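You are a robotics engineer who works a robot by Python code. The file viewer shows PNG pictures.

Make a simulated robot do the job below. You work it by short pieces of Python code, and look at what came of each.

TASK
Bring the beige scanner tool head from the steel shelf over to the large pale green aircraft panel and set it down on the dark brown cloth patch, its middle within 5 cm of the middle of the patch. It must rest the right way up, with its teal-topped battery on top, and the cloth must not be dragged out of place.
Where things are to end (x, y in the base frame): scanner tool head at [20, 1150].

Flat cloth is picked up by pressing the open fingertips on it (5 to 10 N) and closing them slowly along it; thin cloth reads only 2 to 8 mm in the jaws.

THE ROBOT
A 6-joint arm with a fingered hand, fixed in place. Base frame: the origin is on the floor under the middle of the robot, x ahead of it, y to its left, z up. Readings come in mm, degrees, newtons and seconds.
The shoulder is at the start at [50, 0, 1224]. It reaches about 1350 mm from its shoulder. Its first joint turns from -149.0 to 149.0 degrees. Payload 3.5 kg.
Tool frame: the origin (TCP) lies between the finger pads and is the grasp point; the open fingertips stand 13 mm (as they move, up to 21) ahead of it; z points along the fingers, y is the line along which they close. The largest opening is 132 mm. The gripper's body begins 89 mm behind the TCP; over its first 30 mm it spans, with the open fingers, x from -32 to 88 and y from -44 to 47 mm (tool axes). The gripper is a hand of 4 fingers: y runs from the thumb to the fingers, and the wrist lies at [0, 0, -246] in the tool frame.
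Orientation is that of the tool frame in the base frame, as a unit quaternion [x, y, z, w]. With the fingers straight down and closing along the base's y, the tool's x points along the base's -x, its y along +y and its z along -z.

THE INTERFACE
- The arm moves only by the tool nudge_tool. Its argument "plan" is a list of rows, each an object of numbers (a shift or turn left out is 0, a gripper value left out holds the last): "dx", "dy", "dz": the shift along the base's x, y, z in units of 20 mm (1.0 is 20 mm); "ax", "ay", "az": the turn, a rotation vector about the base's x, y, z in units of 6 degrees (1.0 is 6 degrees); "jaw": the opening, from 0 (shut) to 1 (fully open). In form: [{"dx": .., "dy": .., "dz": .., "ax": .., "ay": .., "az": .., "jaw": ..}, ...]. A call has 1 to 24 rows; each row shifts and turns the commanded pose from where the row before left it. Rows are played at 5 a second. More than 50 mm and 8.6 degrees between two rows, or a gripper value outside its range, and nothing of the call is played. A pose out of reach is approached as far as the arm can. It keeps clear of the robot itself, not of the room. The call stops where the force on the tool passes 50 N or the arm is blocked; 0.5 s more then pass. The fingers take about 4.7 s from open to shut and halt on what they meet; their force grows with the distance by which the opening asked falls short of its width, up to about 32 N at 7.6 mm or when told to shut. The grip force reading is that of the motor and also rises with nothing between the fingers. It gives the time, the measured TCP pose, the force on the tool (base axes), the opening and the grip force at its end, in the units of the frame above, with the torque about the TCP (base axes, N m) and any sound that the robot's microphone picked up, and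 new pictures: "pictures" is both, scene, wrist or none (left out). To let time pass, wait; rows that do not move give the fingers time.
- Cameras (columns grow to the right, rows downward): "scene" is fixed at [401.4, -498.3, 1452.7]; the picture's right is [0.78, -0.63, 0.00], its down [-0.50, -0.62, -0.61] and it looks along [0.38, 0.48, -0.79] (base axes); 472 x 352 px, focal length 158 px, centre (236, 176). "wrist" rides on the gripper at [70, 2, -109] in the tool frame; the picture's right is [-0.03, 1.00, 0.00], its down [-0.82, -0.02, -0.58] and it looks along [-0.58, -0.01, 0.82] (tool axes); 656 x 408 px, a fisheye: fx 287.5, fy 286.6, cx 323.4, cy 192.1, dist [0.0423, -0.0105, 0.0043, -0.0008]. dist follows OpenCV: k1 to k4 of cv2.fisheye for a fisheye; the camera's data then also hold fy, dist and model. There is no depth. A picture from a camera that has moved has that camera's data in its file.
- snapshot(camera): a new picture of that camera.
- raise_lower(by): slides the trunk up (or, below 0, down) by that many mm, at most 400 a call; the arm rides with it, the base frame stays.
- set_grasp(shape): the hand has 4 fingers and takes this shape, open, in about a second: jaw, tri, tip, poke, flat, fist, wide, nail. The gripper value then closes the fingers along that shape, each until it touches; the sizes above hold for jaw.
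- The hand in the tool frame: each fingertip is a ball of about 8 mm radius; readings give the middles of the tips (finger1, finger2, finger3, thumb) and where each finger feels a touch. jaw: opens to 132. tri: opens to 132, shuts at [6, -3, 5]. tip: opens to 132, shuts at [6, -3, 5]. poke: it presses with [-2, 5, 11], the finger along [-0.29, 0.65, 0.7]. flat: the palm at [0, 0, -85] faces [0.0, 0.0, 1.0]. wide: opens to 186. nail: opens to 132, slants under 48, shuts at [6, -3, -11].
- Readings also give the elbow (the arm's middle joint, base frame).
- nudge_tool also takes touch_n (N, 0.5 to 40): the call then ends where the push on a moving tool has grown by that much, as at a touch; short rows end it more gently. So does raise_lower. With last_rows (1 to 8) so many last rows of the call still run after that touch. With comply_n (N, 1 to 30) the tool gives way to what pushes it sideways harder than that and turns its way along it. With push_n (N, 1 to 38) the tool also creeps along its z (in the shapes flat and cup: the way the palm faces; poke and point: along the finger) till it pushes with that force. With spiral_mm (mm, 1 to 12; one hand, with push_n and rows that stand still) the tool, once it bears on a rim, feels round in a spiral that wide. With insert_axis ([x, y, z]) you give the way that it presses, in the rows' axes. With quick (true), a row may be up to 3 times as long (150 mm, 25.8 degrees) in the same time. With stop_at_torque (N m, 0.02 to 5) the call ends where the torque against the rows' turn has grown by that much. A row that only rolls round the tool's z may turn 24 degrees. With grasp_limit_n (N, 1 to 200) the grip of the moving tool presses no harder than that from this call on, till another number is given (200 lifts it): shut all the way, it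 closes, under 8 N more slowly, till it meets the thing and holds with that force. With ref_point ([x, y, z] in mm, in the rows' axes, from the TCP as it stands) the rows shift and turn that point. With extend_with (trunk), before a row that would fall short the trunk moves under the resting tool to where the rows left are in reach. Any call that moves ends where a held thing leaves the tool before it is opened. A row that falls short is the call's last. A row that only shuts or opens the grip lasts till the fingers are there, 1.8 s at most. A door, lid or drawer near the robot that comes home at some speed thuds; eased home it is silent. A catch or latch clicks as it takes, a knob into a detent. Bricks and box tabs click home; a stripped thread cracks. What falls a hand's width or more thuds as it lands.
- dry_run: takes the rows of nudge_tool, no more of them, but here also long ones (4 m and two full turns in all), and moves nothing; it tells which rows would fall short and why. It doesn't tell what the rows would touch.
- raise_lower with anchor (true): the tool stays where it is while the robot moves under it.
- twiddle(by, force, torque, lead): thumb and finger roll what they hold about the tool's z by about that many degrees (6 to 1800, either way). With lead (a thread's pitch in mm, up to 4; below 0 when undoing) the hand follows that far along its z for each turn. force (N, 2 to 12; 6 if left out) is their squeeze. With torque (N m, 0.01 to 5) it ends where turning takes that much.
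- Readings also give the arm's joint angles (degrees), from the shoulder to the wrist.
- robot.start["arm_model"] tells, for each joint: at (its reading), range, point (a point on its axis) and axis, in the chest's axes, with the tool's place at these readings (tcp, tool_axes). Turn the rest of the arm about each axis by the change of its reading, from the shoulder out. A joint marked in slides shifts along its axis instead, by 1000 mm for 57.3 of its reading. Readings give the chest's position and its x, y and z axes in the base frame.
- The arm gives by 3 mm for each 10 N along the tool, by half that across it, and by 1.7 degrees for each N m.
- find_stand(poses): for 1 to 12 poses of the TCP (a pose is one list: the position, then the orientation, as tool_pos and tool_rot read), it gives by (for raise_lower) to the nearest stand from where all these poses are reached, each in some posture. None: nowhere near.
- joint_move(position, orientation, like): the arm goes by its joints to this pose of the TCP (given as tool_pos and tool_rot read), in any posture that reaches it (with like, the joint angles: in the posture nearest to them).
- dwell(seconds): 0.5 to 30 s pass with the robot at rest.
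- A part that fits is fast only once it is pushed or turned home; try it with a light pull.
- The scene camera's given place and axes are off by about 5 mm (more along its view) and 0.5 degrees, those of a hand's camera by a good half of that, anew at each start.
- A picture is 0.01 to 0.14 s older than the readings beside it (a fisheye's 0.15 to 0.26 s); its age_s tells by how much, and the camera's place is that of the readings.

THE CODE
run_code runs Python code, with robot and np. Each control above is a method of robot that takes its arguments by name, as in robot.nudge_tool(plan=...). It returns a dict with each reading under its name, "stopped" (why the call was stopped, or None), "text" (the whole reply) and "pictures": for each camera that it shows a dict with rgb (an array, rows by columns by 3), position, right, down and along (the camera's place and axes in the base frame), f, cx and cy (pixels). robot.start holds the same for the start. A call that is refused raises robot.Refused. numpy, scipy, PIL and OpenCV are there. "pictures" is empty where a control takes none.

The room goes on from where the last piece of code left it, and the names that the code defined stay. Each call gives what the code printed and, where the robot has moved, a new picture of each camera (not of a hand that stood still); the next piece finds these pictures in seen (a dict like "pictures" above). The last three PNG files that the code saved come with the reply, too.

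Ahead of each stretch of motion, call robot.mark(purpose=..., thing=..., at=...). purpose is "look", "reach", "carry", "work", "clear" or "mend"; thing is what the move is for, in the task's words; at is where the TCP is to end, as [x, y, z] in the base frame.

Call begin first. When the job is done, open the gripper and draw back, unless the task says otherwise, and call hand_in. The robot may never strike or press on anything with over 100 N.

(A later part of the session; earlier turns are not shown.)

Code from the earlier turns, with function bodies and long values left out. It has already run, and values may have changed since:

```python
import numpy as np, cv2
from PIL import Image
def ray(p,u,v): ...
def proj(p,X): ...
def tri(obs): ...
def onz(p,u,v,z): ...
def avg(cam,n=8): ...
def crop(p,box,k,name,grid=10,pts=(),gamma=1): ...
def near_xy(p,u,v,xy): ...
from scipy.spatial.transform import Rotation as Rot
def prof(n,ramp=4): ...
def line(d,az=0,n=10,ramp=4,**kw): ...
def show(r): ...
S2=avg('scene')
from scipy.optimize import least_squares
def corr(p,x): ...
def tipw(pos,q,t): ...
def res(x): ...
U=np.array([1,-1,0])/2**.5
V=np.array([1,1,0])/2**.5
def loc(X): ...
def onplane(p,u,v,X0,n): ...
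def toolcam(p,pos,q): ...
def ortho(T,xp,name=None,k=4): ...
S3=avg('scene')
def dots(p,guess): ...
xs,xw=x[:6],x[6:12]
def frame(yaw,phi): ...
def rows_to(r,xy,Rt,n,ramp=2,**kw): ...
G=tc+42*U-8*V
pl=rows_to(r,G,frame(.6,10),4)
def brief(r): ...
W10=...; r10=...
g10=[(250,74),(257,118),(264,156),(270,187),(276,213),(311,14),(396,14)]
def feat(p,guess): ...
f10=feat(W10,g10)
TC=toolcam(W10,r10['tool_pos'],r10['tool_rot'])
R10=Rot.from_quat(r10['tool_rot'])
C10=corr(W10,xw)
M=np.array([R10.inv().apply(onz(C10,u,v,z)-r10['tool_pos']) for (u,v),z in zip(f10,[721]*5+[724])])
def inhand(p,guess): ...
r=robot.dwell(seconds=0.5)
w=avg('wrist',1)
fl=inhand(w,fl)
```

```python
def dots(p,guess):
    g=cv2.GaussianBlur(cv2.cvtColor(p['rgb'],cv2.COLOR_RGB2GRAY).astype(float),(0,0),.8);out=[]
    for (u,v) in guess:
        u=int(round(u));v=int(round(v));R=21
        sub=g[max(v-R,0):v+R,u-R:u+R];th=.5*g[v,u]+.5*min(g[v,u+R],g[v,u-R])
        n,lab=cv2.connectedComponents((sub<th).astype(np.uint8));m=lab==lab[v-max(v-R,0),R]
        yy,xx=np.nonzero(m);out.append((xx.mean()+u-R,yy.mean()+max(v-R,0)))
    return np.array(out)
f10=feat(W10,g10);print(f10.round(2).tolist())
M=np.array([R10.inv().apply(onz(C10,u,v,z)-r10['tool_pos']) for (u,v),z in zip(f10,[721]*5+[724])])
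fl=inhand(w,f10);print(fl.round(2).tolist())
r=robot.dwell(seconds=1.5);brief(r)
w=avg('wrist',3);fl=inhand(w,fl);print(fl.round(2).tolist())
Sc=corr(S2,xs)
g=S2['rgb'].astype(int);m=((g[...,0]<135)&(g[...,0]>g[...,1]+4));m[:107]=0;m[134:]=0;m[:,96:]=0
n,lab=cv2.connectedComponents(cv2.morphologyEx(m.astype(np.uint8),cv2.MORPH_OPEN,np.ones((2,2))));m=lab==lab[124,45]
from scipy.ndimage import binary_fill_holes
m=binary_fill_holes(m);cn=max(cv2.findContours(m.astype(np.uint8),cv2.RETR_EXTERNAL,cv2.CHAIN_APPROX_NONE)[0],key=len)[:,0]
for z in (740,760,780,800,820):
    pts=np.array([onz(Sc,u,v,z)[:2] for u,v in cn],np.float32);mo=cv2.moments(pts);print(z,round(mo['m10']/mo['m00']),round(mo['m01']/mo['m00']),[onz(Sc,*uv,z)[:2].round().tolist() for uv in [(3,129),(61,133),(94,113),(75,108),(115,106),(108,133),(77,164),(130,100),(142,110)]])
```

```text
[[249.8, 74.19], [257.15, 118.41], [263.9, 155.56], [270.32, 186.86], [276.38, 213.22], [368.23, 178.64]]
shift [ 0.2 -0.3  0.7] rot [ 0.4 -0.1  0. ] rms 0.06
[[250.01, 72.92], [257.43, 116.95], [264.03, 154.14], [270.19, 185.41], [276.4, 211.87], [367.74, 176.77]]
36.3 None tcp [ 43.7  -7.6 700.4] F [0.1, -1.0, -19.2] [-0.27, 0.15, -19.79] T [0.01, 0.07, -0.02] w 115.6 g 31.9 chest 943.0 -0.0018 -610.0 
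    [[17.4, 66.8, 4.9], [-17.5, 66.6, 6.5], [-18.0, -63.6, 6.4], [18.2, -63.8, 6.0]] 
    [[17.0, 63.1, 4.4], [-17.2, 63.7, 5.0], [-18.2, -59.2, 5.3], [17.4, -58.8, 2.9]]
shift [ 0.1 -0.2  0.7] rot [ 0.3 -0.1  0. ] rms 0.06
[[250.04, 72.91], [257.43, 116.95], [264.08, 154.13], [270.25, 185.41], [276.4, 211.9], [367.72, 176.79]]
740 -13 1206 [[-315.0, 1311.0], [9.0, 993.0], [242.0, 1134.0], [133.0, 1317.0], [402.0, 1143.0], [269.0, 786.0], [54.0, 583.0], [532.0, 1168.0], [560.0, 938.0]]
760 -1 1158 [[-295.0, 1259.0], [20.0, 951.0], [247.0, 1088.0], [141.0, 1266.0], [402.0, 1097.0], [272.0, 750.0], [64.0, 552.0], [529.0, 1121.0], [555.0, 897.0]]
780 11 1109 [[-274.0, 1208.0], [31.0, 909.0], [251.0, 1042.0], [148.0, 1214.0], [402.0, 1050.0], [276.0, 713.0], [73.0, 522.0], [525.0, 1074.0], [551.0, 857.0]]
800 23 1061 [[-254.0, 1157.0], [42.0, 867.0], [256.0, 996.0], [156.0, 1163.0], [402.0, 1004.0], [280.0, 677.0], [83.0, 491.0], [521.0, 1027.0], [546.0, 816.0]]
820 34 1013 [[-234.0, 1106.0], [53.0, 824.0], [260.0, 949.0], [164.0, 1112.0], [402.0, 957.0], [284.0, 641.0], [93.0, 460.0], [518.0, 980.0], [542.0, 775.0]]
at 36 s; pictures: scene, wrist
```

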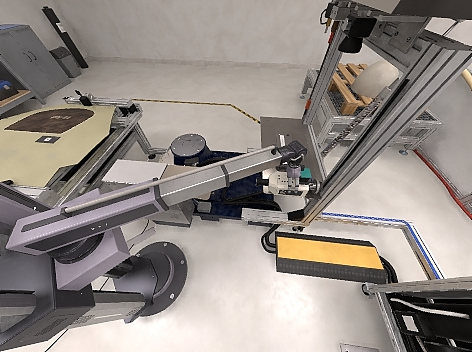

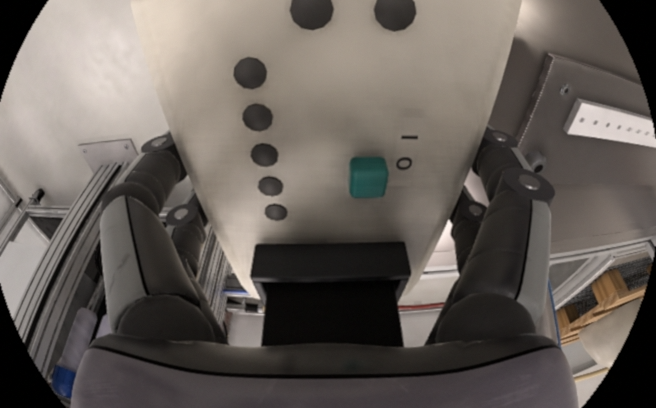

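```python
robot.mark(purpose='carry',thing='scanner tool head',at=[980,-284,920])
f_prev=fl.copy()
r=robot.raise_lower(by=30,touch_n=40);brief(r)
w=avg('wrist',2);fl=inhand(w,fl);print(np.abs(fl-f_prev).max())
if r['stopped'] is None and np.abs(fl-f_prev).max()<0.5:
    r=robot.raise_lower(by=190,touch_n=40);brief(r)
    w=avg('wrist',2);fl=inhand(w,fl);print(np.abs(fl-f_prev).max())
```

```text
39.2 None tcp [ 42.2  -8.  736.2] F [-0.2, 1.1, -19.5] None T [0.02, 0.06, 0.01] w 115.6 g 32.2 chest 980.1 -0.0017 -640.0 
    [[17.4, 66.8, 4.9], [-17.5, 66.6, 6.5], [-18.0, -63.6, 6.4], [18.2, -63.8, 6.0]] 
    [[18.3, 63.0, 4.3], [-18.2, 63.1, 4.9], [-18.6, -58.9, 5.9], [18.2, -59.4, 3.3]]
shift [ 0.3 -0.3  0.6] rot [0.4 0.1 0.1] rms 0.05
0.25626136783864695
52.1 None tcp [ 42.4  -9.1 924.2] F [0.3, -0.1, -20.5] None T [0.02, 0.03, 0.02] w 115.5 g 31.8 chest 1170.4 -0.0018 -830.0 
    [[17.4, 66.8, 4.9], [-17.5, 66.6, 6.5], [-18.0, -63.6, 6.4], [18.2, -63.8, 6.0]] 
    [[18.3, 63.6, 4.1], [-17.4, 63.8, 4.8], [-17.3, -58.8, 5.8], [17.7, -58.9, 2.9]]
shift [ 0.2 -0.2  0.6] rot [ 0.2 -0.1  0.1] rms 0.11
0.502261112697596
at 52 s; pictures: scene, wrist
```

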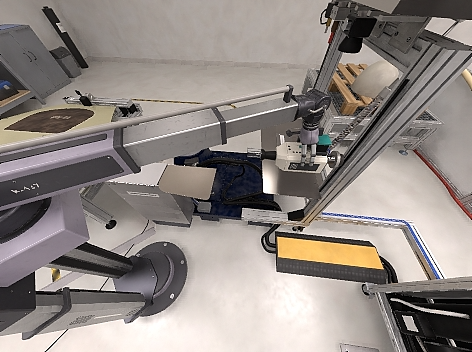

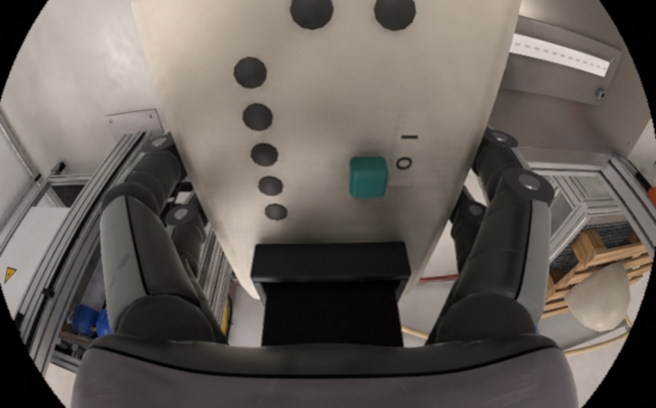

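```python
foot=onz(Sc,151.5,156,0);print('foot',foot,'leg top',near_xy(Sc,136,123,foot[:2]),'beam',near_xy(Sc,129,99,foot[:2]))
print('marker',[onz(Sc,*uv,780)[:2].round().tolist() for uv in [(43,135.3),(60,136.6),(53,143),(34,141.3)]])
p0=np.array(r['tool_pos']);END=np.array([20,1147,p0[2]])
print(robot.dry_run(plan=[{'dx':0}])['text']);print([tipw(r['tool_pos'],r['tool_rot'],t).round(0).tolist() for t in r['fingertips']])
for az in (0,136):
    print(az,robot.dry_run(plan=line(END-p0,az,12,1))['text'])
crop(S2,(0,80,170,260),7,'a.png',10,pts=[(p0+(END-p0)*s)*[1,1,0]+[0,0,770] for s in np.linspace(.5,1,11)])
crop(S3,(0,80,170,260),7,'b.png',10)
```

```text
foot [ 450.  1282.5    0. ] leg top [ 486. 1281.  467.] beam [ 537. 1276.  705.]
marker [[-64.0, 954.0], [22.0, 868.0], [-18.0, 821.0], [-111.0, 916.0]]
every row is in reach
fingertips at the last pose, as now bent (base frame): [[1013.0, -224.0, 914.0], [1038.0, -249.0, 919.0], [946.0, -343.0, 919.0], [921.0, -318.0, 913.0]]
[[1013.0, -226.0, 916.0], [1038.0, -250.0, 921.0], [947.0, -343.0, 921.0], [922.0, -318.0, 915.0]]
0 would fall short: row 12 (row 12: joint 2, 3 at its end (1 is at the shoulder); short by 76.0 mm and 0.0 degrees; no clear posture reaches the last pose from here; with extend_with the robot looks for a place from which the rows are in reach)
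fingertips at the last pose, as now bent (base frame): [[54.0, 1207.0, 914.0], [79.0, 1183.0, 919.0], [-12.0, 1089.0, 919.0], [-38.0, 1114.0, 913.0]]
136 every row is in reach
fingertips at the last pose, as now bent (base frame): [[-47.0, 1129.0, 914.0], [-48.0, 1165.0, 919.0], [83.0, 1168.0, 919.0], [83.0, 1133.0, 913.0]]
at 52 s; pictures: scene, wrist, a.png, b.png
```

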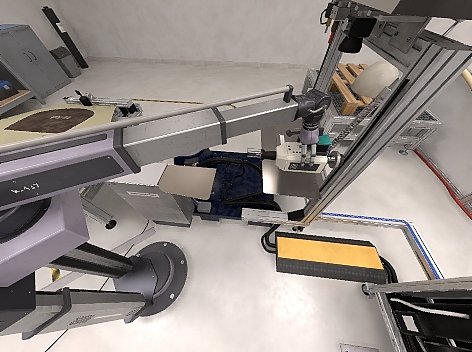

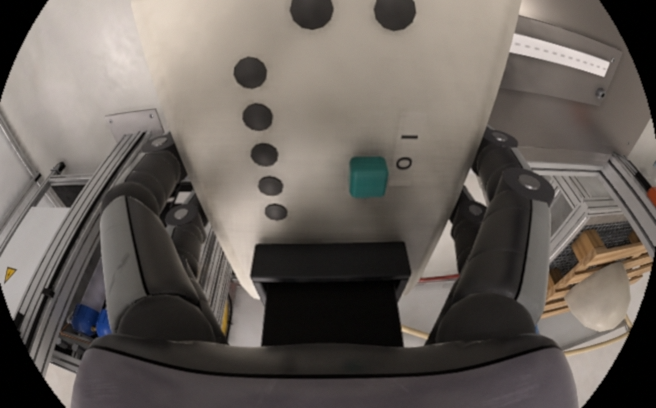

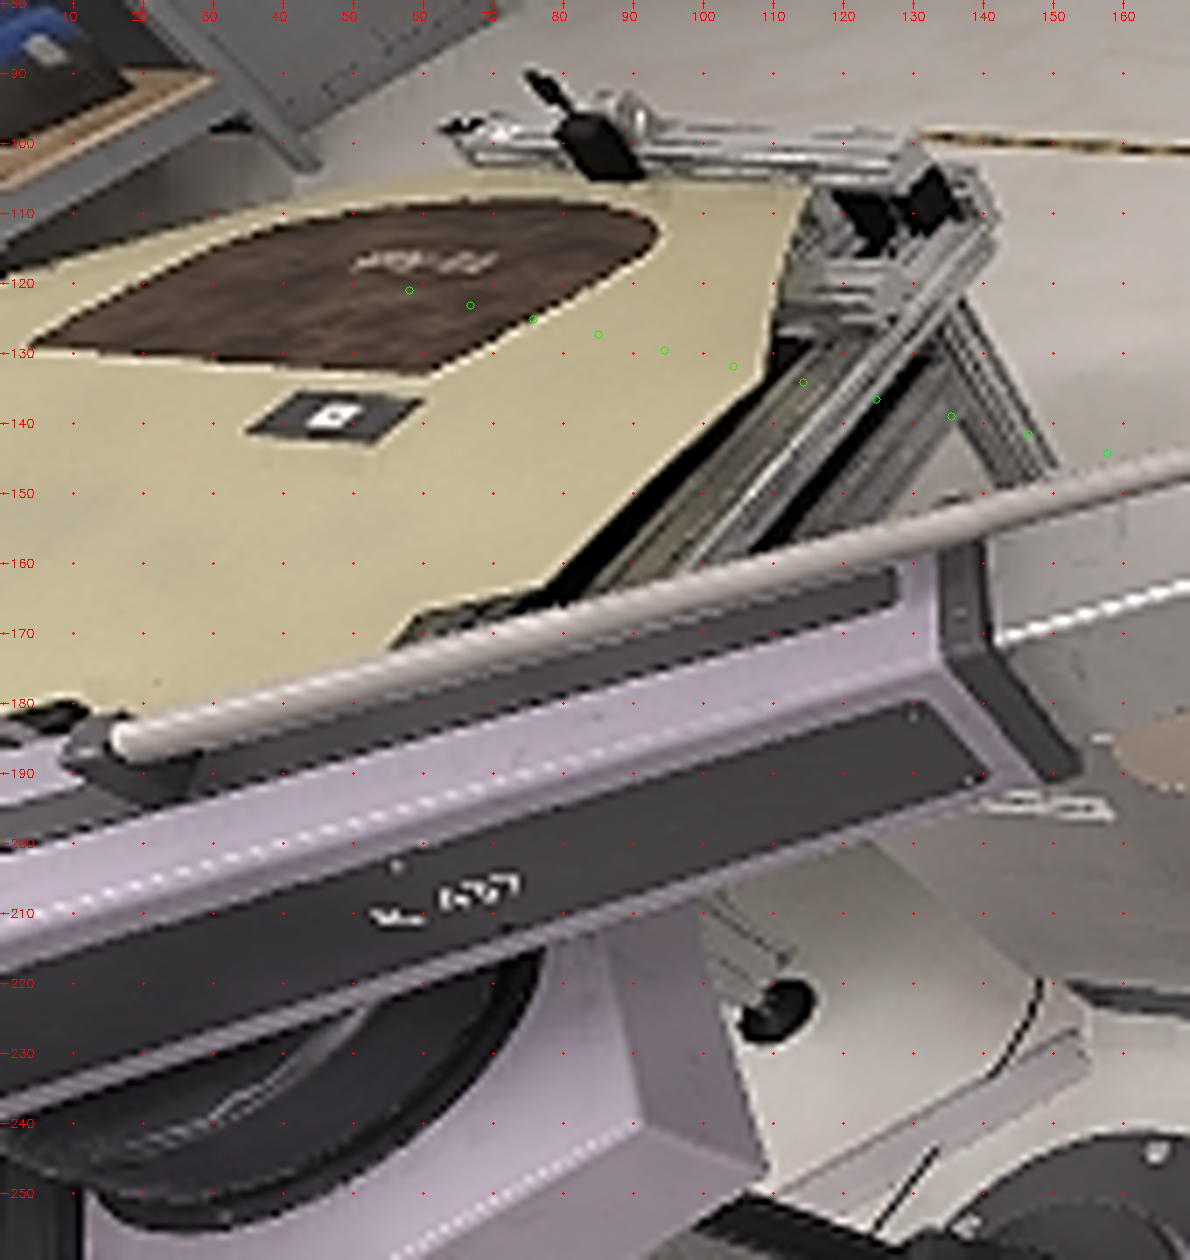

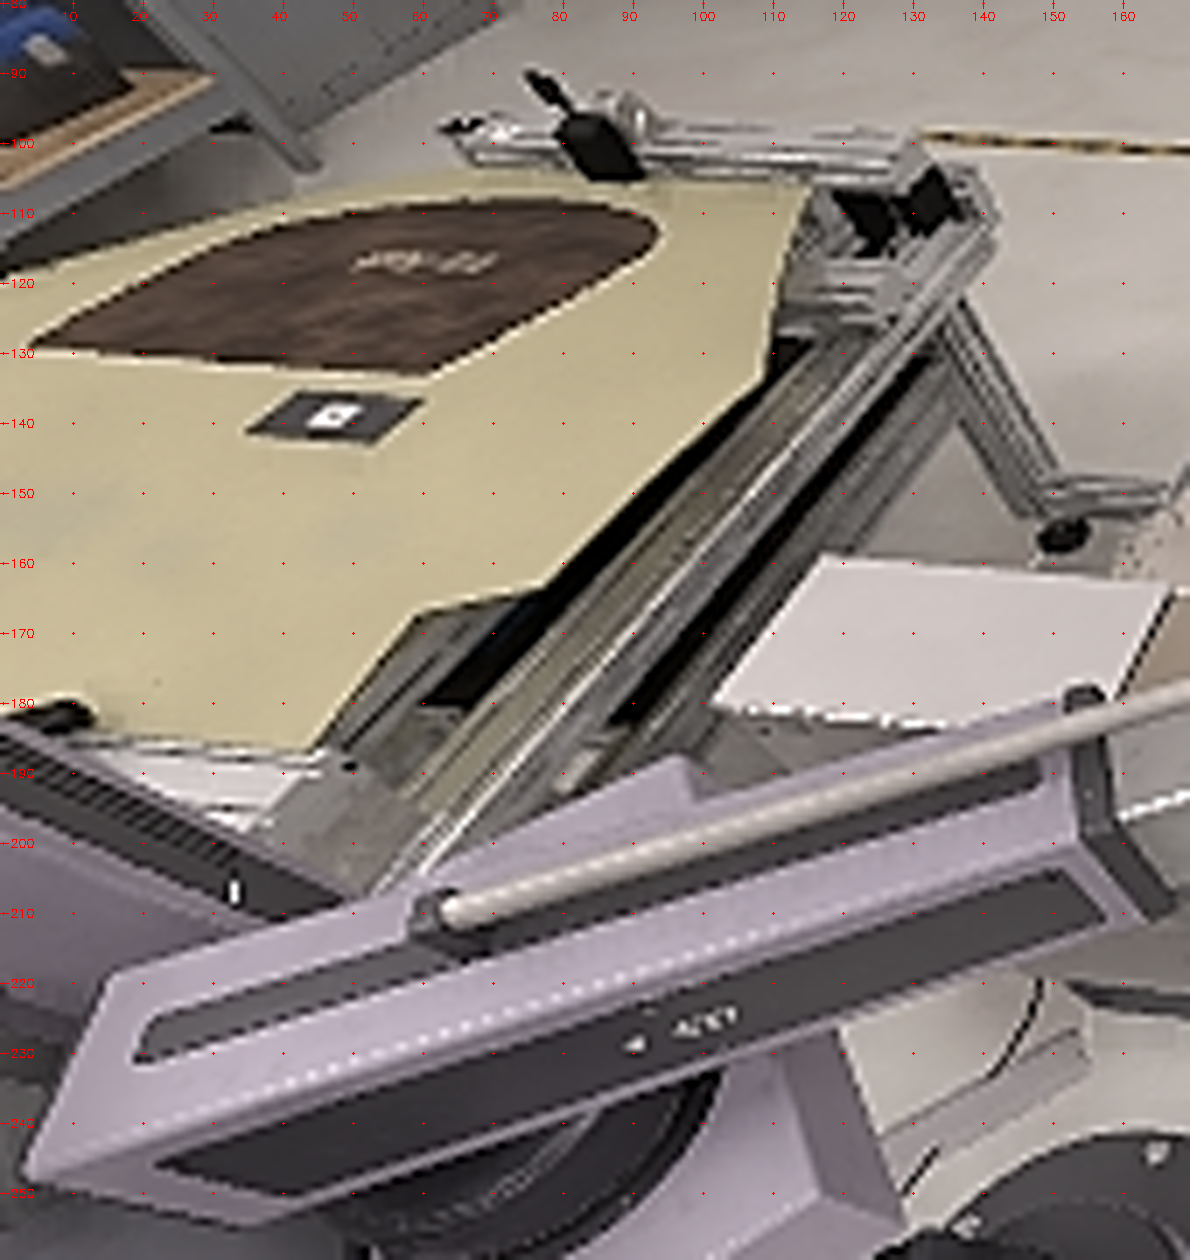

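```python
robot.mark(purpose='carry',thing='scanner tool head',at=END.round(0).tolist())
D=END-p0
f_prev=fl.copy();WA=[]
for frac,az,n in ((.41,66,24),(.35,60,22)):
    pl=line(D*frac,az,n,5);dr=robot.dry_run(plan=pl)['text']
    if not dr.startswith('every'): print(dr);break
    r=robot.nudge_tool(plan=pl);brief(r);print(r['tool_pos'],r['joint angles'])
    w=avg('wrist',3);WA.append(w);fl=inhand(w,fl);print(np.abs(fl-f_prev).max())
    if r['stopped'] or np.abs(fl-f_prev).max()>1.5: break
```

```text
57.6 None tcp [-652.5  129.7  927.2] F [-0.9, 0.0, -20.3] None T [-0.05, -0.02, -0.02] w 115.5 g 31.6 chest 1171.0 -0.001 -830.0 
    [[17.4, 66.8, 4.9], [-17.5, 66.6, 6.5], [-18.0, -63.6, 6.4], [18.2, -63.8, 6.0]] 
    [[18.2, 62.8, 3.7], [-17.4, 63.4, 4.7], [-17.8, -58.9, 5.8], [17.6, -58.4, 3.3]]
[585.0, 304.8, 927.2] [-30.1, 0.0, 2.7, 2.6, -1.3, -80.5, -81.4]
shift [-4.5  2.4 -2.6] rot [-3.6 -9.  -2.4] rms 1.27
8.306283060891701
at 58 s; pictures: scene, wrist
```

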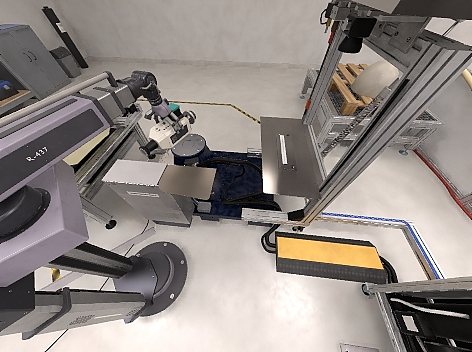

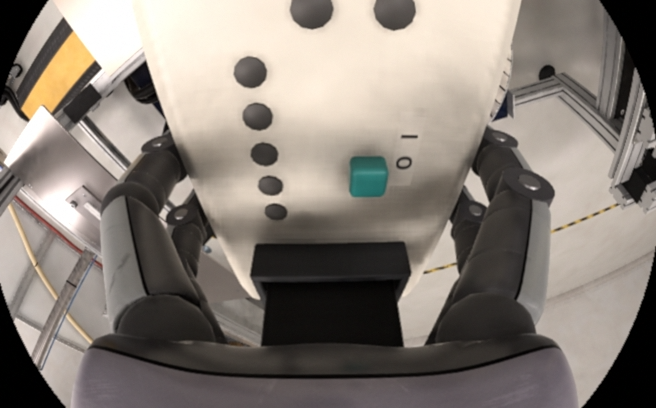

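```python
def slip(w):
    e=feat(w,f_prev)-f_prev;print(e.round(1).tolist());return np.sort(np.abs(e).max(1))[-2]
if slip(w)<1.2:
    pl=line(D*.35,60,22,5);dr=robot.dry_run(plan=pl)['text']
    if dr.startswith('every'):
        robot.mark(purpose='carry',thing='scanner tool head',at=END.round(0).tolist())
        r=robot.nudge_tool(plan=pl);brief(r);print(r['tool_pos'],r['joint angles'])
        W11=avg('wrist',6);S11=avg('scene',4);slip(W11);r11=r
        crop(W11,(470,0,656,360),3,'a.png',20)
    else: print(dr)
```

```text
[[0.1, -0.4], [0.0, -0.1], [0.1, -0.2], [0.1, -0.1], [3.1, 8.3], [0.2, -0.0]]
62.9 None tcp [-1244.6   245.9   926.5] F [-0.4, 0.3, -19.2] None T [-0.02, -0.04, 0.0] w 115.5 g 32.0 chest 1171.0 -0.0005 -830.0 
    [[17.4, 66.8, 4.9], [-17.5, 66.6, 6.5], [-18.0, -63.6, 6.4], [18.2, -63.8, 6.0]] 
    [[17.8, 62.5, 4.5], [-18.7, 63.3, 4.8], [-17.8, -59.3, 6.2], [17.5, -59.3, 3.1]]
[248.5, 805.6, 926.5] [-75.8, 0.0, 8.8, 8.8, 1.2, -80.3, -95.9]
[[-0.1, -0.7], [-0.1, -0.4], [0.1, -0.3], [0.0, 0.1], [1.9, 7.0], [-0.2, -0.8]]
at 63 s; pictures: scene, wrist, a.png
```

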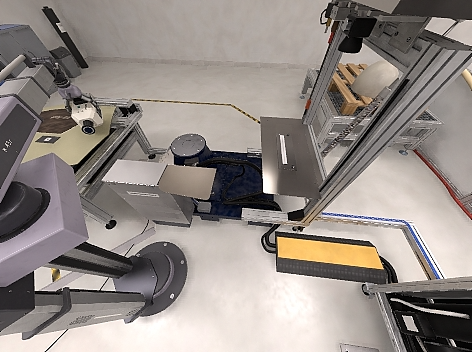

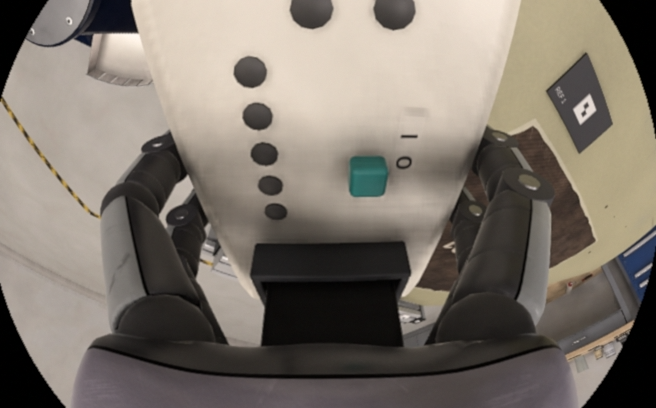

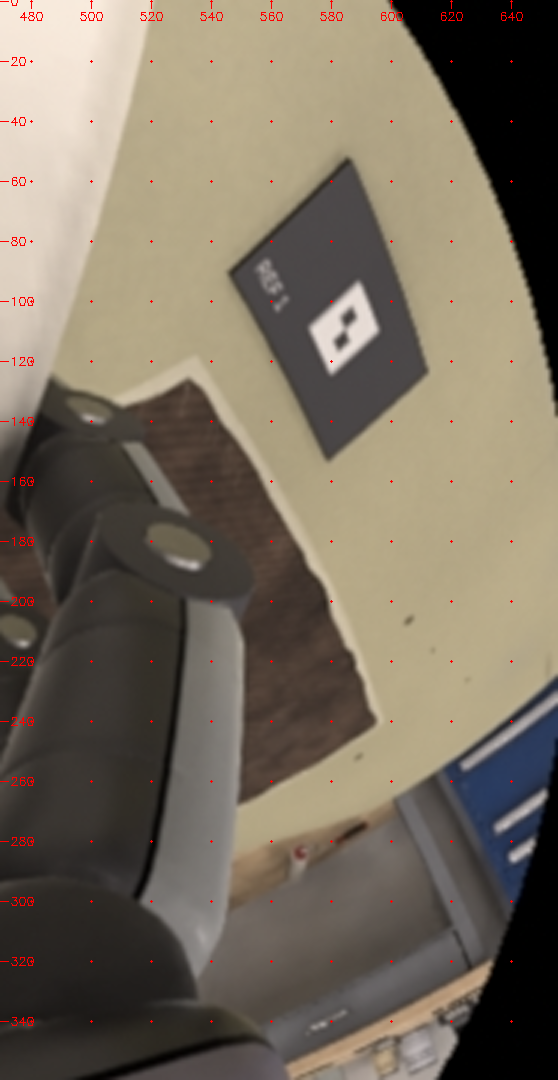

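```python
C11=corr(W11,xw)
F={'patch near':((60.5,133),(532.5,126)),'patch far':((3,129),(595,239.5)),'m_c':((47.3,138.8),(584.5,109)),'m1':((60,136.6),(546,90.5)),'m2':((53,143),(586,52.5)),'m3':((34,141.3),(612.5,123.5)),'m4':((43,135.3),(579,153.5))}
for k,(a,b) in F.items(): print(k,tri([(Sc,*a),(C11,*b)]))
crop(W11,(380,200,500,350),7,'a.png',10,gamma=.7)
crop(W11,(170,200,280,350),7,'b.png',10,gamma=.7)
```

```text
patch near (array([ 34.3, 884.4, 794. ]), [1.8, 1.8])
patch far (array([-262.8, 1178.6,  795.2]), [3.4, 3.4])
m_c (array([-35.3, 862.5, 796.5]), [2.2, 2.2])
m1 (array([ 28.8, 841.4, 794. ]), [1.2, 1.2])
m2 (array([-12.2, 796.5, 794.3]), [2.6, 2.6])
m3 (array([-100.7,  883.9,  797.1]), [2.2, 2.2])
m4 (array([-57.3, 928.3, 795.7]), [4.1, 4.1])
at 63 s; pictures: a.png, b.png
```

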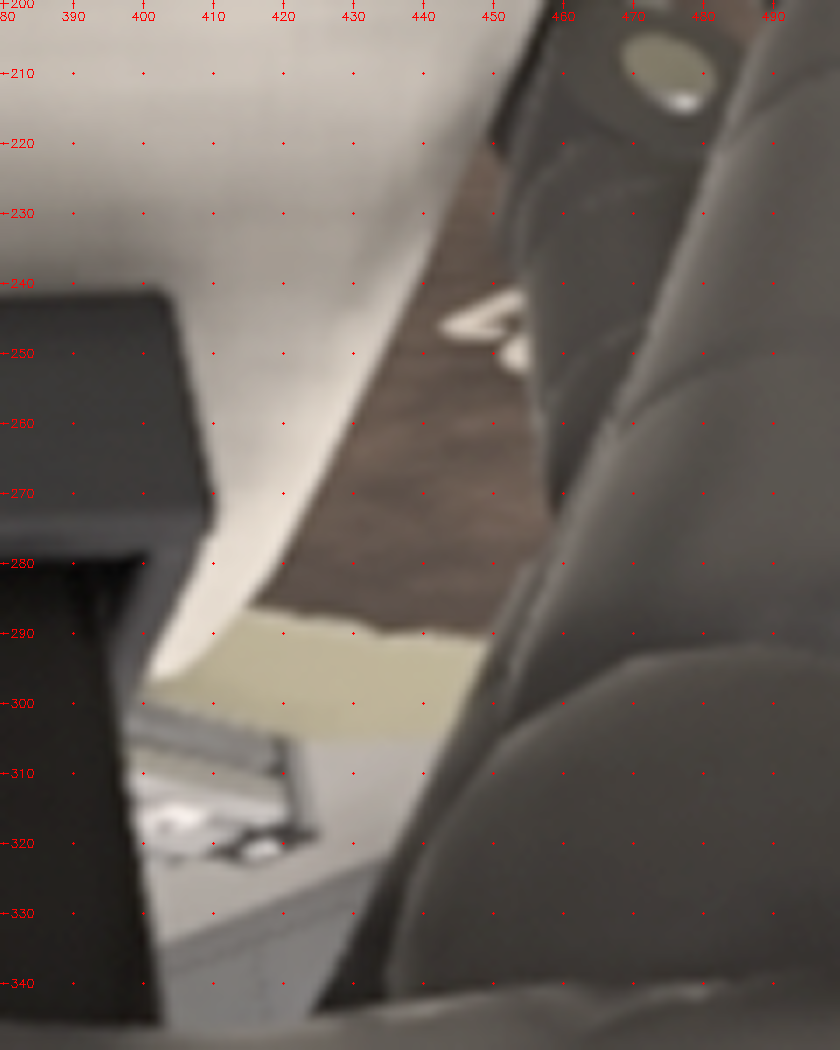

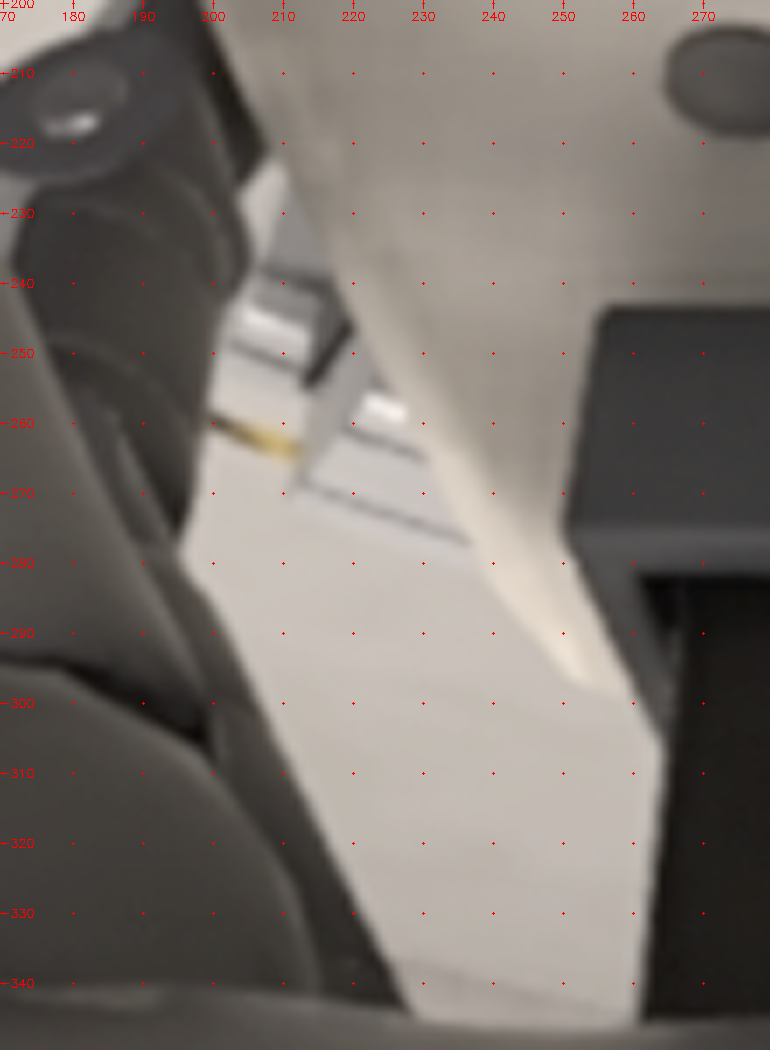

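```python
X,e=tri([(Sc,70,116),(C11,442.5,246)]);print('letter',X,e,X@V)
# far edges: intersect wrist rays with the scene outline
edge=np.array([(3,129),(10,124),(20,118.5),(30,114),(40,111),(50,109.5),(60,108.5),(70,107.8),(80,108),(88,109),(93.5,112.5)])
ee=np.array([np.interp(np.linspace(0,10,400),range(11),edge[:,i]) for i in (0,1)]).T
for uv in [(416,286.5),(448,291),(550,267),(575,254)]:
    c=[(tri([(Sc,*q),(C11,*uv)]),q) for q in ee];b=min(c,key=lambda a:a[0][1][0]);print(uv,b,b[0][0]@V)
X,e=tri([(Sc,62,98),(C11,424,319)]);print('beam end',X,e,X@V)
X,e=tri([(Sc,130,99),(C11,211.5,270)]);print('beam end',X,e,X@V)
for v0,Rr in ((560,2000),(560,3000),(600,2000),(520,3000)):
    def surf(p,u,v):
        z=780
        for _ in range(30): X=onz(p,u,v,z);z=.5*z+.5*(797-(X@V-v0)**2/2/Rr)
        return X
    pts=np.array([surf(Sc,u,v) for u,v in cn]);mo=cv2.moments(pts[:,:2].astype(np.float32))
    uu,vv=pts@U,pts@V;c=(uu.min()+uu.max())/2*U+(vv.min()+vv.max())/2*V
    print(v0,Rr,'centroid',round(mo['m10']/mo['m00']),round(mo['m01']/mo['m00']),'box',c.round(),uu.min(),uu.max(),vv.min(),vv.max(),'side',[round(surf(Sc,*q)@U) for q in [(61,133),(75,125.5),(88,118.5)]],[round(surf(Sc,*q)@U) for q in edge[:4]],'panel far edge',[round(surf(Sc,*q)@U) for q in [(0,119),(20,112.5),(40,107),(60,104)]])
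```

```text
letter [  97.7 1137.2  768.2] [0.5, 0.5] 873.2061640872674
(416, 286.5) ((array([  96.2, 1465.5,  689.2]), [0.2, 0.2]), array([ 72.43107769, 107.84862155])) 1104.2886601790312
(448, 291) ((array([ -20.7, 1567.1,  676.3]), [0.0, 0.0]), array([ 56.89223058, 108.81077694])) 1093.469926426877
(550, 267) ((array([ -73.8, 1123.6,  853.7]), [0.0, 0.0]), array([ 29.32330827, 114.30451128])) 742.3206988896375
(575, 254) ((array([-139.1, 1124.7,  842. ]), [0.0, 0.0]), array([ 18.54636591, 119.29949875])) 696.9244435374612
beam end [  81.3 1505.8  770.6] [3.9, 3.9] 1122.2491724211695
beam end [ 537.6 1173.7  748.7] [3.1, 3.1] 1210.0718346445387
560 2000 centroid 22 1114 box [  31. 1127.    0.] -999.7075672415408 -550.4119184756086 632.7191478057227 1004.3037613192533 side [-592, -572, -562] [-1010, -1026, -1037, -1041] panel far edge [-1168, -1141, -1114, -1045]
560 3000 centroid 21 1095 box [  28. 1107.    0.] -990.5151790861156 -535.4212547144538 632.2241730588921 971.988981419028 side [-591, -567, -548] [-1008, -1022, -1026, -1020] panel far edge [-1158, -1117, -1065, -969]
600 2000 centroid 24 1100 box [  32. 1112.    0.] -988.3938587425561 -539.451763367217 631.5877769558243 985.5654316178098 side [-590, -566, -550] [-1007, -1020, -1026, -1025] panel far edge [-1157, -1122, -1085, -1006]
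520 3000 centroid 20 1105 box [  27. 1116.    0.] -995.4649265544216 -544.4015108355229 633.5676759431466 983.5148219523688 side [-594, -572, -556] [-1012, -1028, -1035, -1032] panel far edge [-1167, -1130, -1083, -990]
at 63 s; pictures: none, as the robot has not moved
```

```python
def hit(p,u,v,m):
    z0,v0,Rr=m;o,d=ray(p,u,v);o2=np.array([o@V-v0,o[2]-(z0-Rr)]);d2=np.array([d@V,d[2]])
    a=d2@d2;b=o2@d2;c=o2@o2-Rr*Rr;t=(-b-np.sqrt(max(b*b-a*c,0)))/a;return o+t*d
for m in ((797,560,1400),(797,560,1700),(797,520,1800),(797,520,2200),(797,580,1400),(799,480,2400)):
    pts=np.array([hit(Sc,u,v,m) for u,v in cn]);mo=cv2.moments(pts[:,:2].astype(np.float32))
    uu,vv=pts@U,pts@V;c=(uu.min()+uu.max())/2*U+(vv.min()+vv.max())/2*V
    f=lambda p,L:[(round(hit(p,*q,m)@U),round(hit(p,*q,m)@V)) for q in L]
    print(m,'slope',round(np.degrees((827-m[1])/m[2]),1),'centroid',round(mo['m10']/mo['m00']),round(mo['m01']/mo['m00']),'box',c.round())
    print('  near side',f(Sc,[(61,133),(68,129),(75,125.5),(82,122),(88,118.5)]),'\n  far side',f(Sc,edge[:6]),f(C11,[(595,239.5),(575,254),(550,267),(448,291),(416,286.5)]))
    print('  panel far',f(Sc,[(0,119),(20,112.5),(40,107),(60,104)]),f(C11,[(655,225),(630,248),(600,266),(548,284),(440,305.5),(422,305)]))
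    print('  panel near',f(Sc,[(77,163.5),(92,147.5),(108,133)]),'letter',f(Sc,[(70,116)]),f(C11,[(442.5,246)]),'ends',f(Sc,[(44,187),(10,184.5),(115,106),(95,105.3)]))
```

```text
(797, 560, 1400) slope 10.9 centroid 26 1156 box [  45. 1171.    0.]
  near side [(-594, 649), (-588, 698), (-580, 746), (-576, 801), (-585, 864)] 
  far side [(-1012, 644), (-1033, 706), (-1054, 788), (-1076, 873), (-1083, 948), (-1061, 1004)] [(-1033, 648), (-1054, 704), (-1065, 772), (-1057, 1058), (-978, 1111)]
  panel far [(-1181, 761), (-1182, 888), (-1232, 1063), (-1348, 1303)] [(-1246, 470), (-1273, 561), (-1265, 663), (-1214, 817), (-1494, 1352), (-1323, 1336)]
  panel near [(-306, 417), (-298, 540), (-293, 687)] letter [(-754, 887)] [(-749, 880)] ends [(-393, 266), (-583, 261), (-731, 1300), (-950, 1301)]
(797, 560, 1700) slope 9.0 centroid 23 1129 box [  35. 1142.    0.]
  near side [(-593, 648), (-585, 696), (-575, 743), (-567, 795), (-570, 853)] 
  far side [(-1011, 644), (-1029, 704), (-1044, 783), (-1054, 861), (-1047, 927), (-1010, 972)] [(-1031, 648), (-1050, 703), (-1056, 771), (-997, 1026), (-909, 1064)]
  panel far [(-1173, 757), (-1156, 875), (-1153, 1015), (-1124, 1148)] [(-1244, 471), (-1273, 561), (-1263, 663), (-1197, 814), (-1191, 1174), (-1184, 1242)]
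  panel near [(-304, 416), (-298, 540), (-292, 685)] letter [(-735, 873)] [(-736, 873)] ends [(-385, 264), (-573, 259), (-646, 1215), (-818, 1187)]
(797, 520, 1800) slope 9.8 centroid 21 1147 box [  33. 1160.    0.]
  near side [(-598, 651), (-592, 701), (-584, 749), (-578, 803), (-584, 863)] 
  far side [(-1017, 647), (-1039, 709), (-1058, 790), (-1074, 872), (-1071, 941), (-1037, 989)] [(-1038, 647), (-1061, 704), (-1070, 772), (-1024, 1040), (-934, 1081)]
  panel far [(-1187, 763), (-1178, 886), (-1187, 1035), (-1174, 1183)] [(-1237, 472), (-1275, 561), (-1273, 663), (-1217, 818), (-1241, 1204), (-1247, 1285)]
  panel near [(-300, 414), (-298, 540), (-296, 689)] letter [(-751, 885)] [(-747, 879)] ends [(-374, 260), (-560, 255), (-694, 1264), (-867, 1229)]
(797, 520, 2200) slope 8.0 centroid 20 1125 box [  29. 1138.    0.]
  near side [(-596, 650), (-589, 698), (-578, 745), (-569, 797), (-570, 853)] 
  far side [(-1014, 646), (-1033, 706), (-1047, 784), (-1053, 861), (-1040, 923), (-998, 964)] [(-1036, 647), (-1055, 704), (-1060, 771), (-978, 1016), (-887, 1048)]
  panel far [(-1177, 759), (-1154, 874), (-1132, 1002), (-1065, 1108)] [(-1237, 472), (-1275, 561), (-1269, 663), (-1200, 815), (-1123, 1134), (-1086, 1176)]
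  panel near [(-299, 414), (-298, 540), (-294, 687)] letter [(-733, 872)] [(-735, 873)] ends [(-369, 259), (-554, 254), (-582, 1151), (-757, 1134)]
(797, 580, 1400) slope 10.1 centroid 26 1139 box [  43. 1152.    0.]
  near side [(-592, 648), (-584, 696), (-574, 743), (-568, 796), (-574, 856)] 
  far side [(-1009, 643), (-1027, 703), (-1044, 783), (-1060, 864), (-1061, 935), (-1033, 986)] [(-1029, 648), (-1048, 703), (-1056, 771), (-1028, 1042), (-946, 1089)]
  panel far [(-1172, 757), (-1164, 879), (-1191, 1038), (-1369, 1318)] [(-1252, 469), (-1274, 561), (-1260, 663), (-1200, 815), (-1383, 1287), (-1344, 1350)]
  panel near [(-309, 419), (-299, 541), (-291, 685)] letter [(-740, 877)] [(-740, 875)] ends [(-399, 268), (-590, 263), (-745, 1315), (-967, 1316)]
(799, 480, 2400) slope 8.3 centroid 19 1129 box [  27. 1143.    0.]
  near side [(-596, 650), (-590, 699), (-581, 747), (-573, 799), (-574, 856)] 
  far side [(-1015, 646), (-1036, 707), (-1051, 787), (-1059, 864), (-1046, 927), (-1005, 968)] [(-1036, 647), (-1058, 704), (-1064, 772), (-984, 1019), (-892, 1052)]
  panel far [(-1181, 761), (-1161, 877), (-1139, 1007), (-1072, 1112)] [(-1227, 474), (-1271, 562), (-1270, 663), (-1206, 816), (-1129, 1137), (-1091, 1179)]
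  panel near [(-294, 411), (-296, 539), (-295, 688)] letter [(-738, 876)] [(-739, 875)] ends [(-358, 255), (-541, 250), (-586, 1155), (-762, 1139)]
at 63 s; pictures: none, as the robot has not moved
```

```python
Rt=Rot.from_rotvec(np.radians([-1.5,6.3,0]))*frame(136,10)
pl=rows_to(r,[24,1142],Rt,16,5);dr=robot.dry_run(plan=pl)['text'];print(dr)
if dr.startswith('every'):
    robot.mark(purpose='carry',thing='scanner tool head',at=[24,1142,846])
    r=robot.nudge_tool(plan=pl);brief(r);print(r['tool_pos'],r['tool_rot'],r['joint angles'])
    W12=avg('wrist',6);S12=avg('scene',4);slip(W12);r12=r
    crop(W12,(0,0,656,408),2,'a.png',20,gamma=.8)
```

```text
every row is in reach
fingertips at the last pose, as now bent (base frame): [[-43.0, 1123.0, 923.0], [-43.0, 1158.0, 927.0], [87.0, 1160.0, 913.0], [87.0, 1125.0, 908.0]]
66.5 None tcp [-1641.1   325.7   925.3] F [1.3, 1.3, -19.5] None T [-0.03, -0.11, -0.01] w 115.2 g 31.9 chest 1169.5 0.0 -830.0 
    [[18.6, 67.4, 5.8], [-17.5, 66.6, 6.5], [-18.0, -63.6, 6.4], [18.2, -63.8, 6.0]] 
    [[18.3, 62.8, 3.7], [-18.3, 62.8, 5.2], [-18.0, -59.2, 6.1], [18.0, -58.8, 2.8]]
[24.6, 1142.4, 925.3] [0.706, -0.702, -0.092, -0.015] [-89.9, 0.0, 17.9, 17.8, 6.3, -81.2, -90.9]
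[[-0.3, -0.8], [-0.4, -0.6], [-0.1, -0.1], [-0.4, -0.1], [-1.4, -0.5], [-0.4, -1.0]]
at 67 s; pictures: scene, wrist, a.png
```

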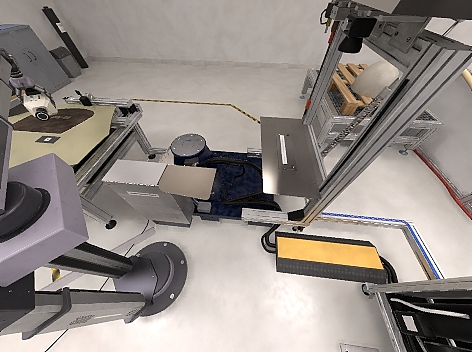

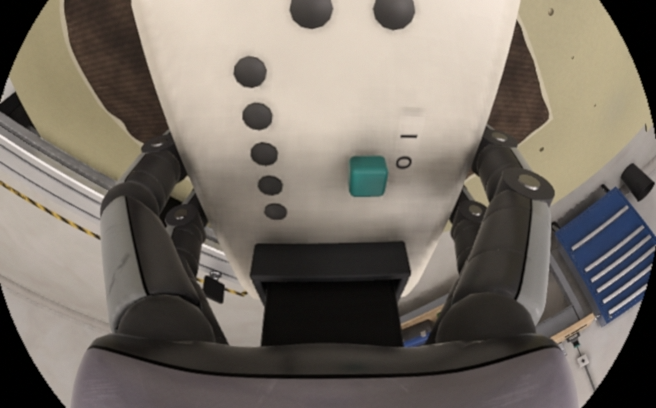

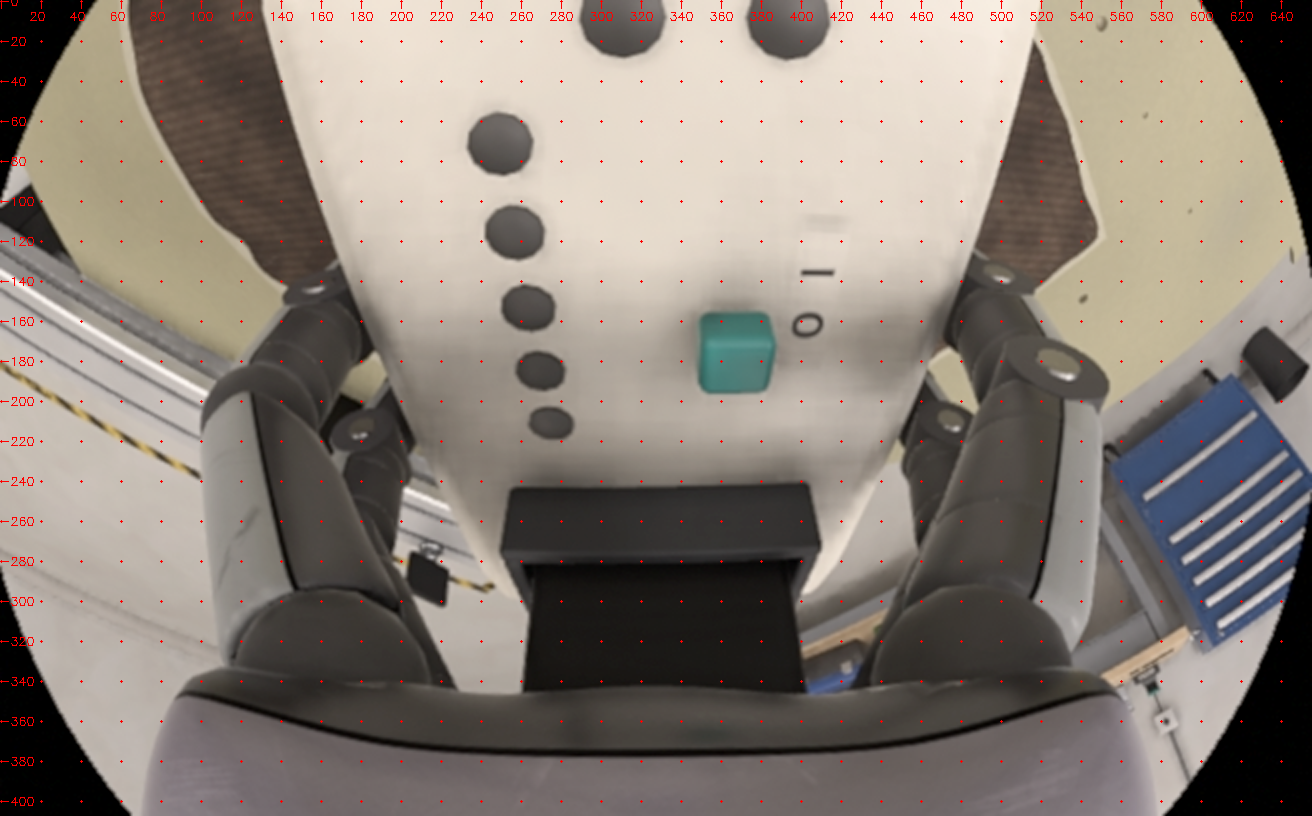

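```python
C12=corr(W12,xw);m=(797,550,1700)
print('corner',tri([(C11,595,239.5),(C12,548.5,117)]),tri([(Sc,3,129),(C12,548.5,117)]))
print([(round(hit(C12,*q,m)@U),round(hit(C12,*q,m)@V)) for q in [(64,2),(68,40),(82,72),(103,102),(122,120),(141,142),(516,20),(533,62),(548.5,117)]])
print([(round(X@U),round(X@V)) for X in [hit(Sc,*q,m) for q in edge[4:]]])
robot.mark(purpose='carry',thing='scanner tool head',at=[24,1142,846])
r=robot.raise_lower(by=-90,touch_n=6);show(r)
W13=avg('wrist',3);slip(W13)
```

```text
corner (array([-264.7, 1182.1,  796.8]), [1.0, 1.0]) (array([-266.1, 1183.8,  791.5]), [2.4, 2.4])
[(-562, 909), (-578, 948), (-604, 979), (-640, 1004), (-671, 1015), (-705, 1036), (-883, 645), (-937, 645), (-1025, 648)]
[(-1055, 932), (-1020, 978), (-975, 1018), (-923, 1054), (-844, 1067), (-756, 1053), (-634, 975)]
t: 71.0
tool_pos: [24.5, 1141.7, 870.9]
tool_rot: [0.706, -0.702, -0.091, -0.015]
contact_force: [-0.2, 0.4, -19.8]
wrist_torque: [-0.05, -0.09, -0.02]
grip_width: 114.8
gripper_force: 32.3
shape: wide
fingertips: [[18.6, 67.4, 5.8], [-17.5, 66.6, 6.5], [-18.0, -63.6, 6.4], [18.2, -63.8, 6.0]]
touch: [[18.2, 62.9, 4.0], [-18.0, 63.0, 5.1], [-18.6, -58.9, 6.2], [17.5, -58.0, 3.4]]
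joint angles: [-90.0, 0.0, 17.9, 17.8, 6.3, -81.3, -90.8]
elbow: [50.5, 1003.3, 1116.7]
trunk travel left (down, up): [-777.0, 193.0]
chest position: [0.4, 1.6, 1116.6]
chest axes: [[1.0, 0.0, -0.0001], [0.0, 1.0, -0.0022], [0.0001, 0.0022, 1.0]]
stopped: the force on the tool changed by as much as was asked; the commanded pose is now the measured one
[[-0.5, 0.3], [-0.4, 0.4], [-0.1, 0.7], [-0.4, 0.5], [-1.3, -0.0], [-0.3, -0.3]]
at 71 s; pictures: scene, wrist
```

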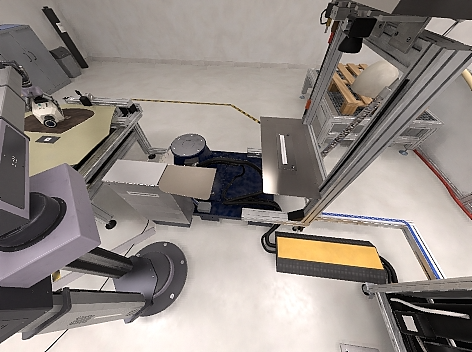

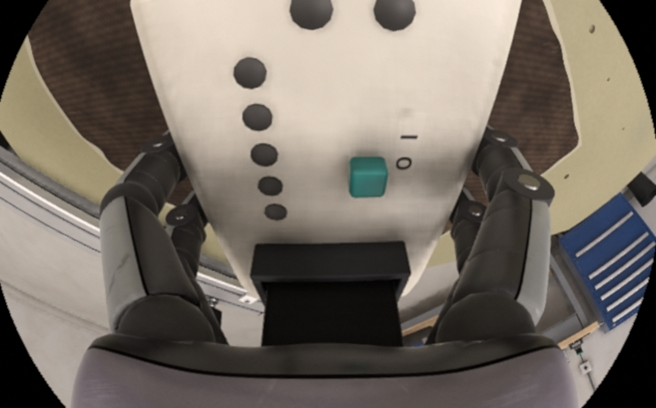

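```python
r13=r;C13=corr(W13,xw)
def topview(C,m,k=1.4):
    xs_=np.arange(-350,350,1/k);ys_=np.arange(1500,850,-1/k);X_,Y_=np.meshgrid(xs_,ys_)
    vv=(X_+Y_)/2**.5;Z_=m[0]-(vv-m[1])**2/2/m[2];D_=np.stack([X_,Y_,Z_],-1)-C['position']
    x_,y_,z_=D_@C['right'],D_@C['down'],D_@C['along']
    if C.get('model')=='fisheye':
        rr=np.hypot(x_,y_);th=np.arctan2(rr,z_);kk=C['dist'];td=th*(1+kk[0]*th**2+kk[1]*th**4+kk[2]*th**6+kk[3]*th**8)
        u=C['cx']+C['f']*td*x_/rr;v=C['cy']+C['fy']*td*y_/rr
    else: u=C['cx']+C['f']*x_/z_;v=C['cy']+C['f']*y_/z_
    return cv2.remap(C['rgb'],u.astype('f'),v.astype('f'),cv2.INTER_CUBIC)
def outline(p,rows):
    g=p['rgb'].astype(float)[...,1];out=[]
    for v in rows:
        row=g[v,:170];gr=np.nonzero((row>130)&(p['rgb'][v,:170,2]<row-15))[0]
        for u in range(gr[len(gr)//2],168):
            if row[u]>=105>row[u+1]: out.append((u+(row[u]-105)/(row[u]-row[u+1]),v));break
    return out
o12=outline(W12,range(2,135,3));o13=outline(W13,range(40,160,3))
for Rr in (1400,1700,2000,2400,3000,4000):
    m=(797,550,Rr);A=np.array([hit(C12,*q,m) for q in o12]);B=np.array([hit(C13,*q,m) for q in o13])
    c0=np.array([20,1150,0]);an=lambda A:np.arctan2(*(A-c0)[:,1::-1].T);ra=lambda A:np.linalg.norm((A-c0)[:,:2],axis=1)
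    i=np.argsort(an(A));ok=(an(B)>an(A).min())&(an(B)<an(A).max())
    print(Rr,np.median(ra(B)[ok]-np.interp(an(B)[ok],an(A)[i],ra(A)[i])).round(1),A[len(A)//2].round())
m=(797,550,2000)
im=(np.mean([topview(C,m) for C in (C12,C13,Sc)],0)).astype(np.uint8);cv2.circle(im,(int(370*1.4),int(350*1.4)),70,(255,0,0),1);Image.fromarray(im).save('a.png')
```

```text
1400 14.0 [ 277. 1135.  723.]
1700 7.7 [ 263. 1130.  740.]
2000 4.3 [ 255. 1128.  751.]
2400 1.8 [ 247. 1125.  760.]
3000 -0.5 [ 241. 1123.  768.]
4000 -2.4 [ 234. 1121.  776.]
at 71 s; pictures: a.png
```

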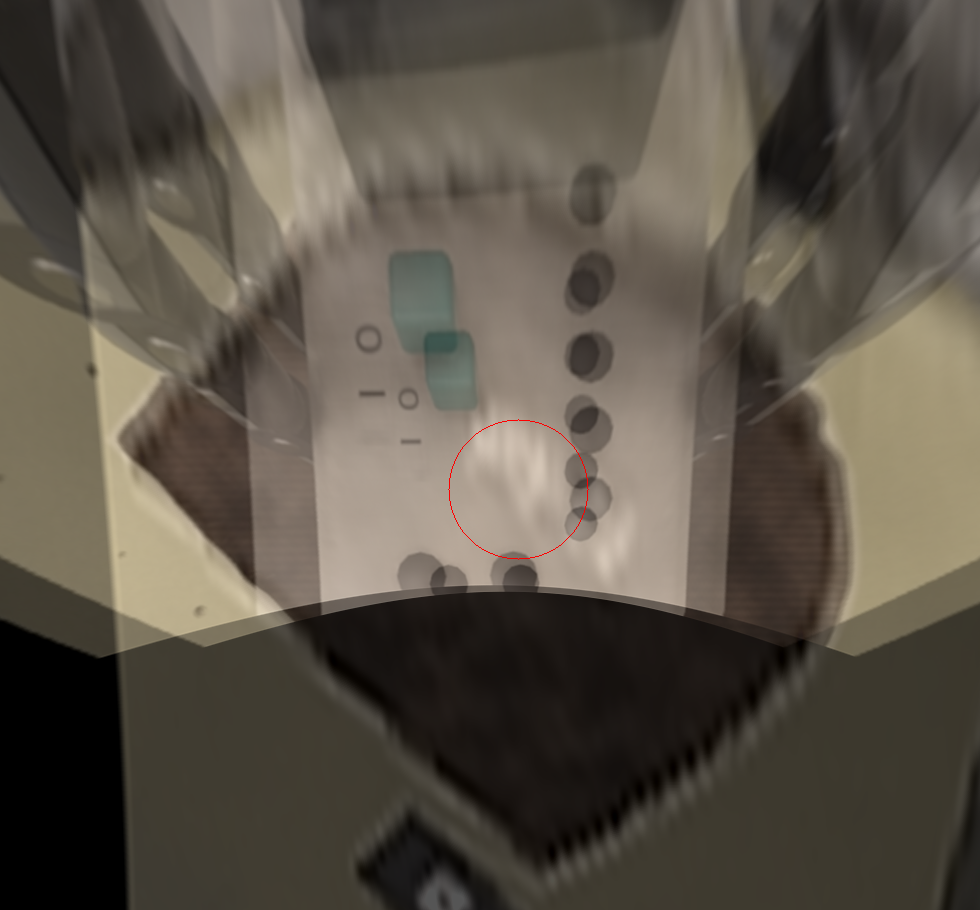

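```python
robot.mark(purpose='carry',thing='scanner tool head',at=[24,1142,861])
r=robot.raise_lower(by=-12,touch_n=19);show(r)
W14=avg('wrist',3);slip(W14);inhand(W14,f_prev)
S14=avg('scene',4);crop(S14,(0,60,120,160),9,'a.png',10)
```

```text
t: 72.6
tool_pos: [25.6, 1141.8, 868.0]
tool_rot: [0.707, -0.702, -0.087, -0.015]
contact_force: [-0.1, 0.8, -20.5]
wrist_torque: [-0.06, -0.04, 0.05]
grip_width: 114.8
gripper_force: 31.9
shape: wide
fingertips: [[17.9, 66.0, 5.0], [-17.5, 66.6, 6.5], [-18.0, -63.6, 6.4], [18.2, -63.8, 6.0]]
touch: [[17.3, 62.7, 3.8], [-18.1, 62.6, 6.8], [-18.0, -58.3, 6.2], [17.8, -58.6, 2.6]]
joint angles: [-90.0, 0.0, 17.9, 17.9, 5.9, -81.8, -90.9]
elbow: [48.0, 1006.9, 1115.5]
trunk travel left (down, up): [-772.0, 198.0]
chest position: [0.2, 1.8, 1112.4]
chest axes: [[1.0, 0.0, 0.0], [0.0, 1.0, -0.0022], [0.0, 0.0022, 1.0]]
stopped: the force on the tool changed by as much as was asked; the commanded pose is now the measured one
[[-0.4, 1.6], [-0.3, 1.7], [0.0, 1.7], [-0.1, 1.4], [-1.0, 0.4], [-0.0, 0.6]]
shift [ 0.7 -0.9  0.5] rot [1.5 1.  0.3] rms 0.2
at 73 s; pictures: scene, wrist, a.png
```

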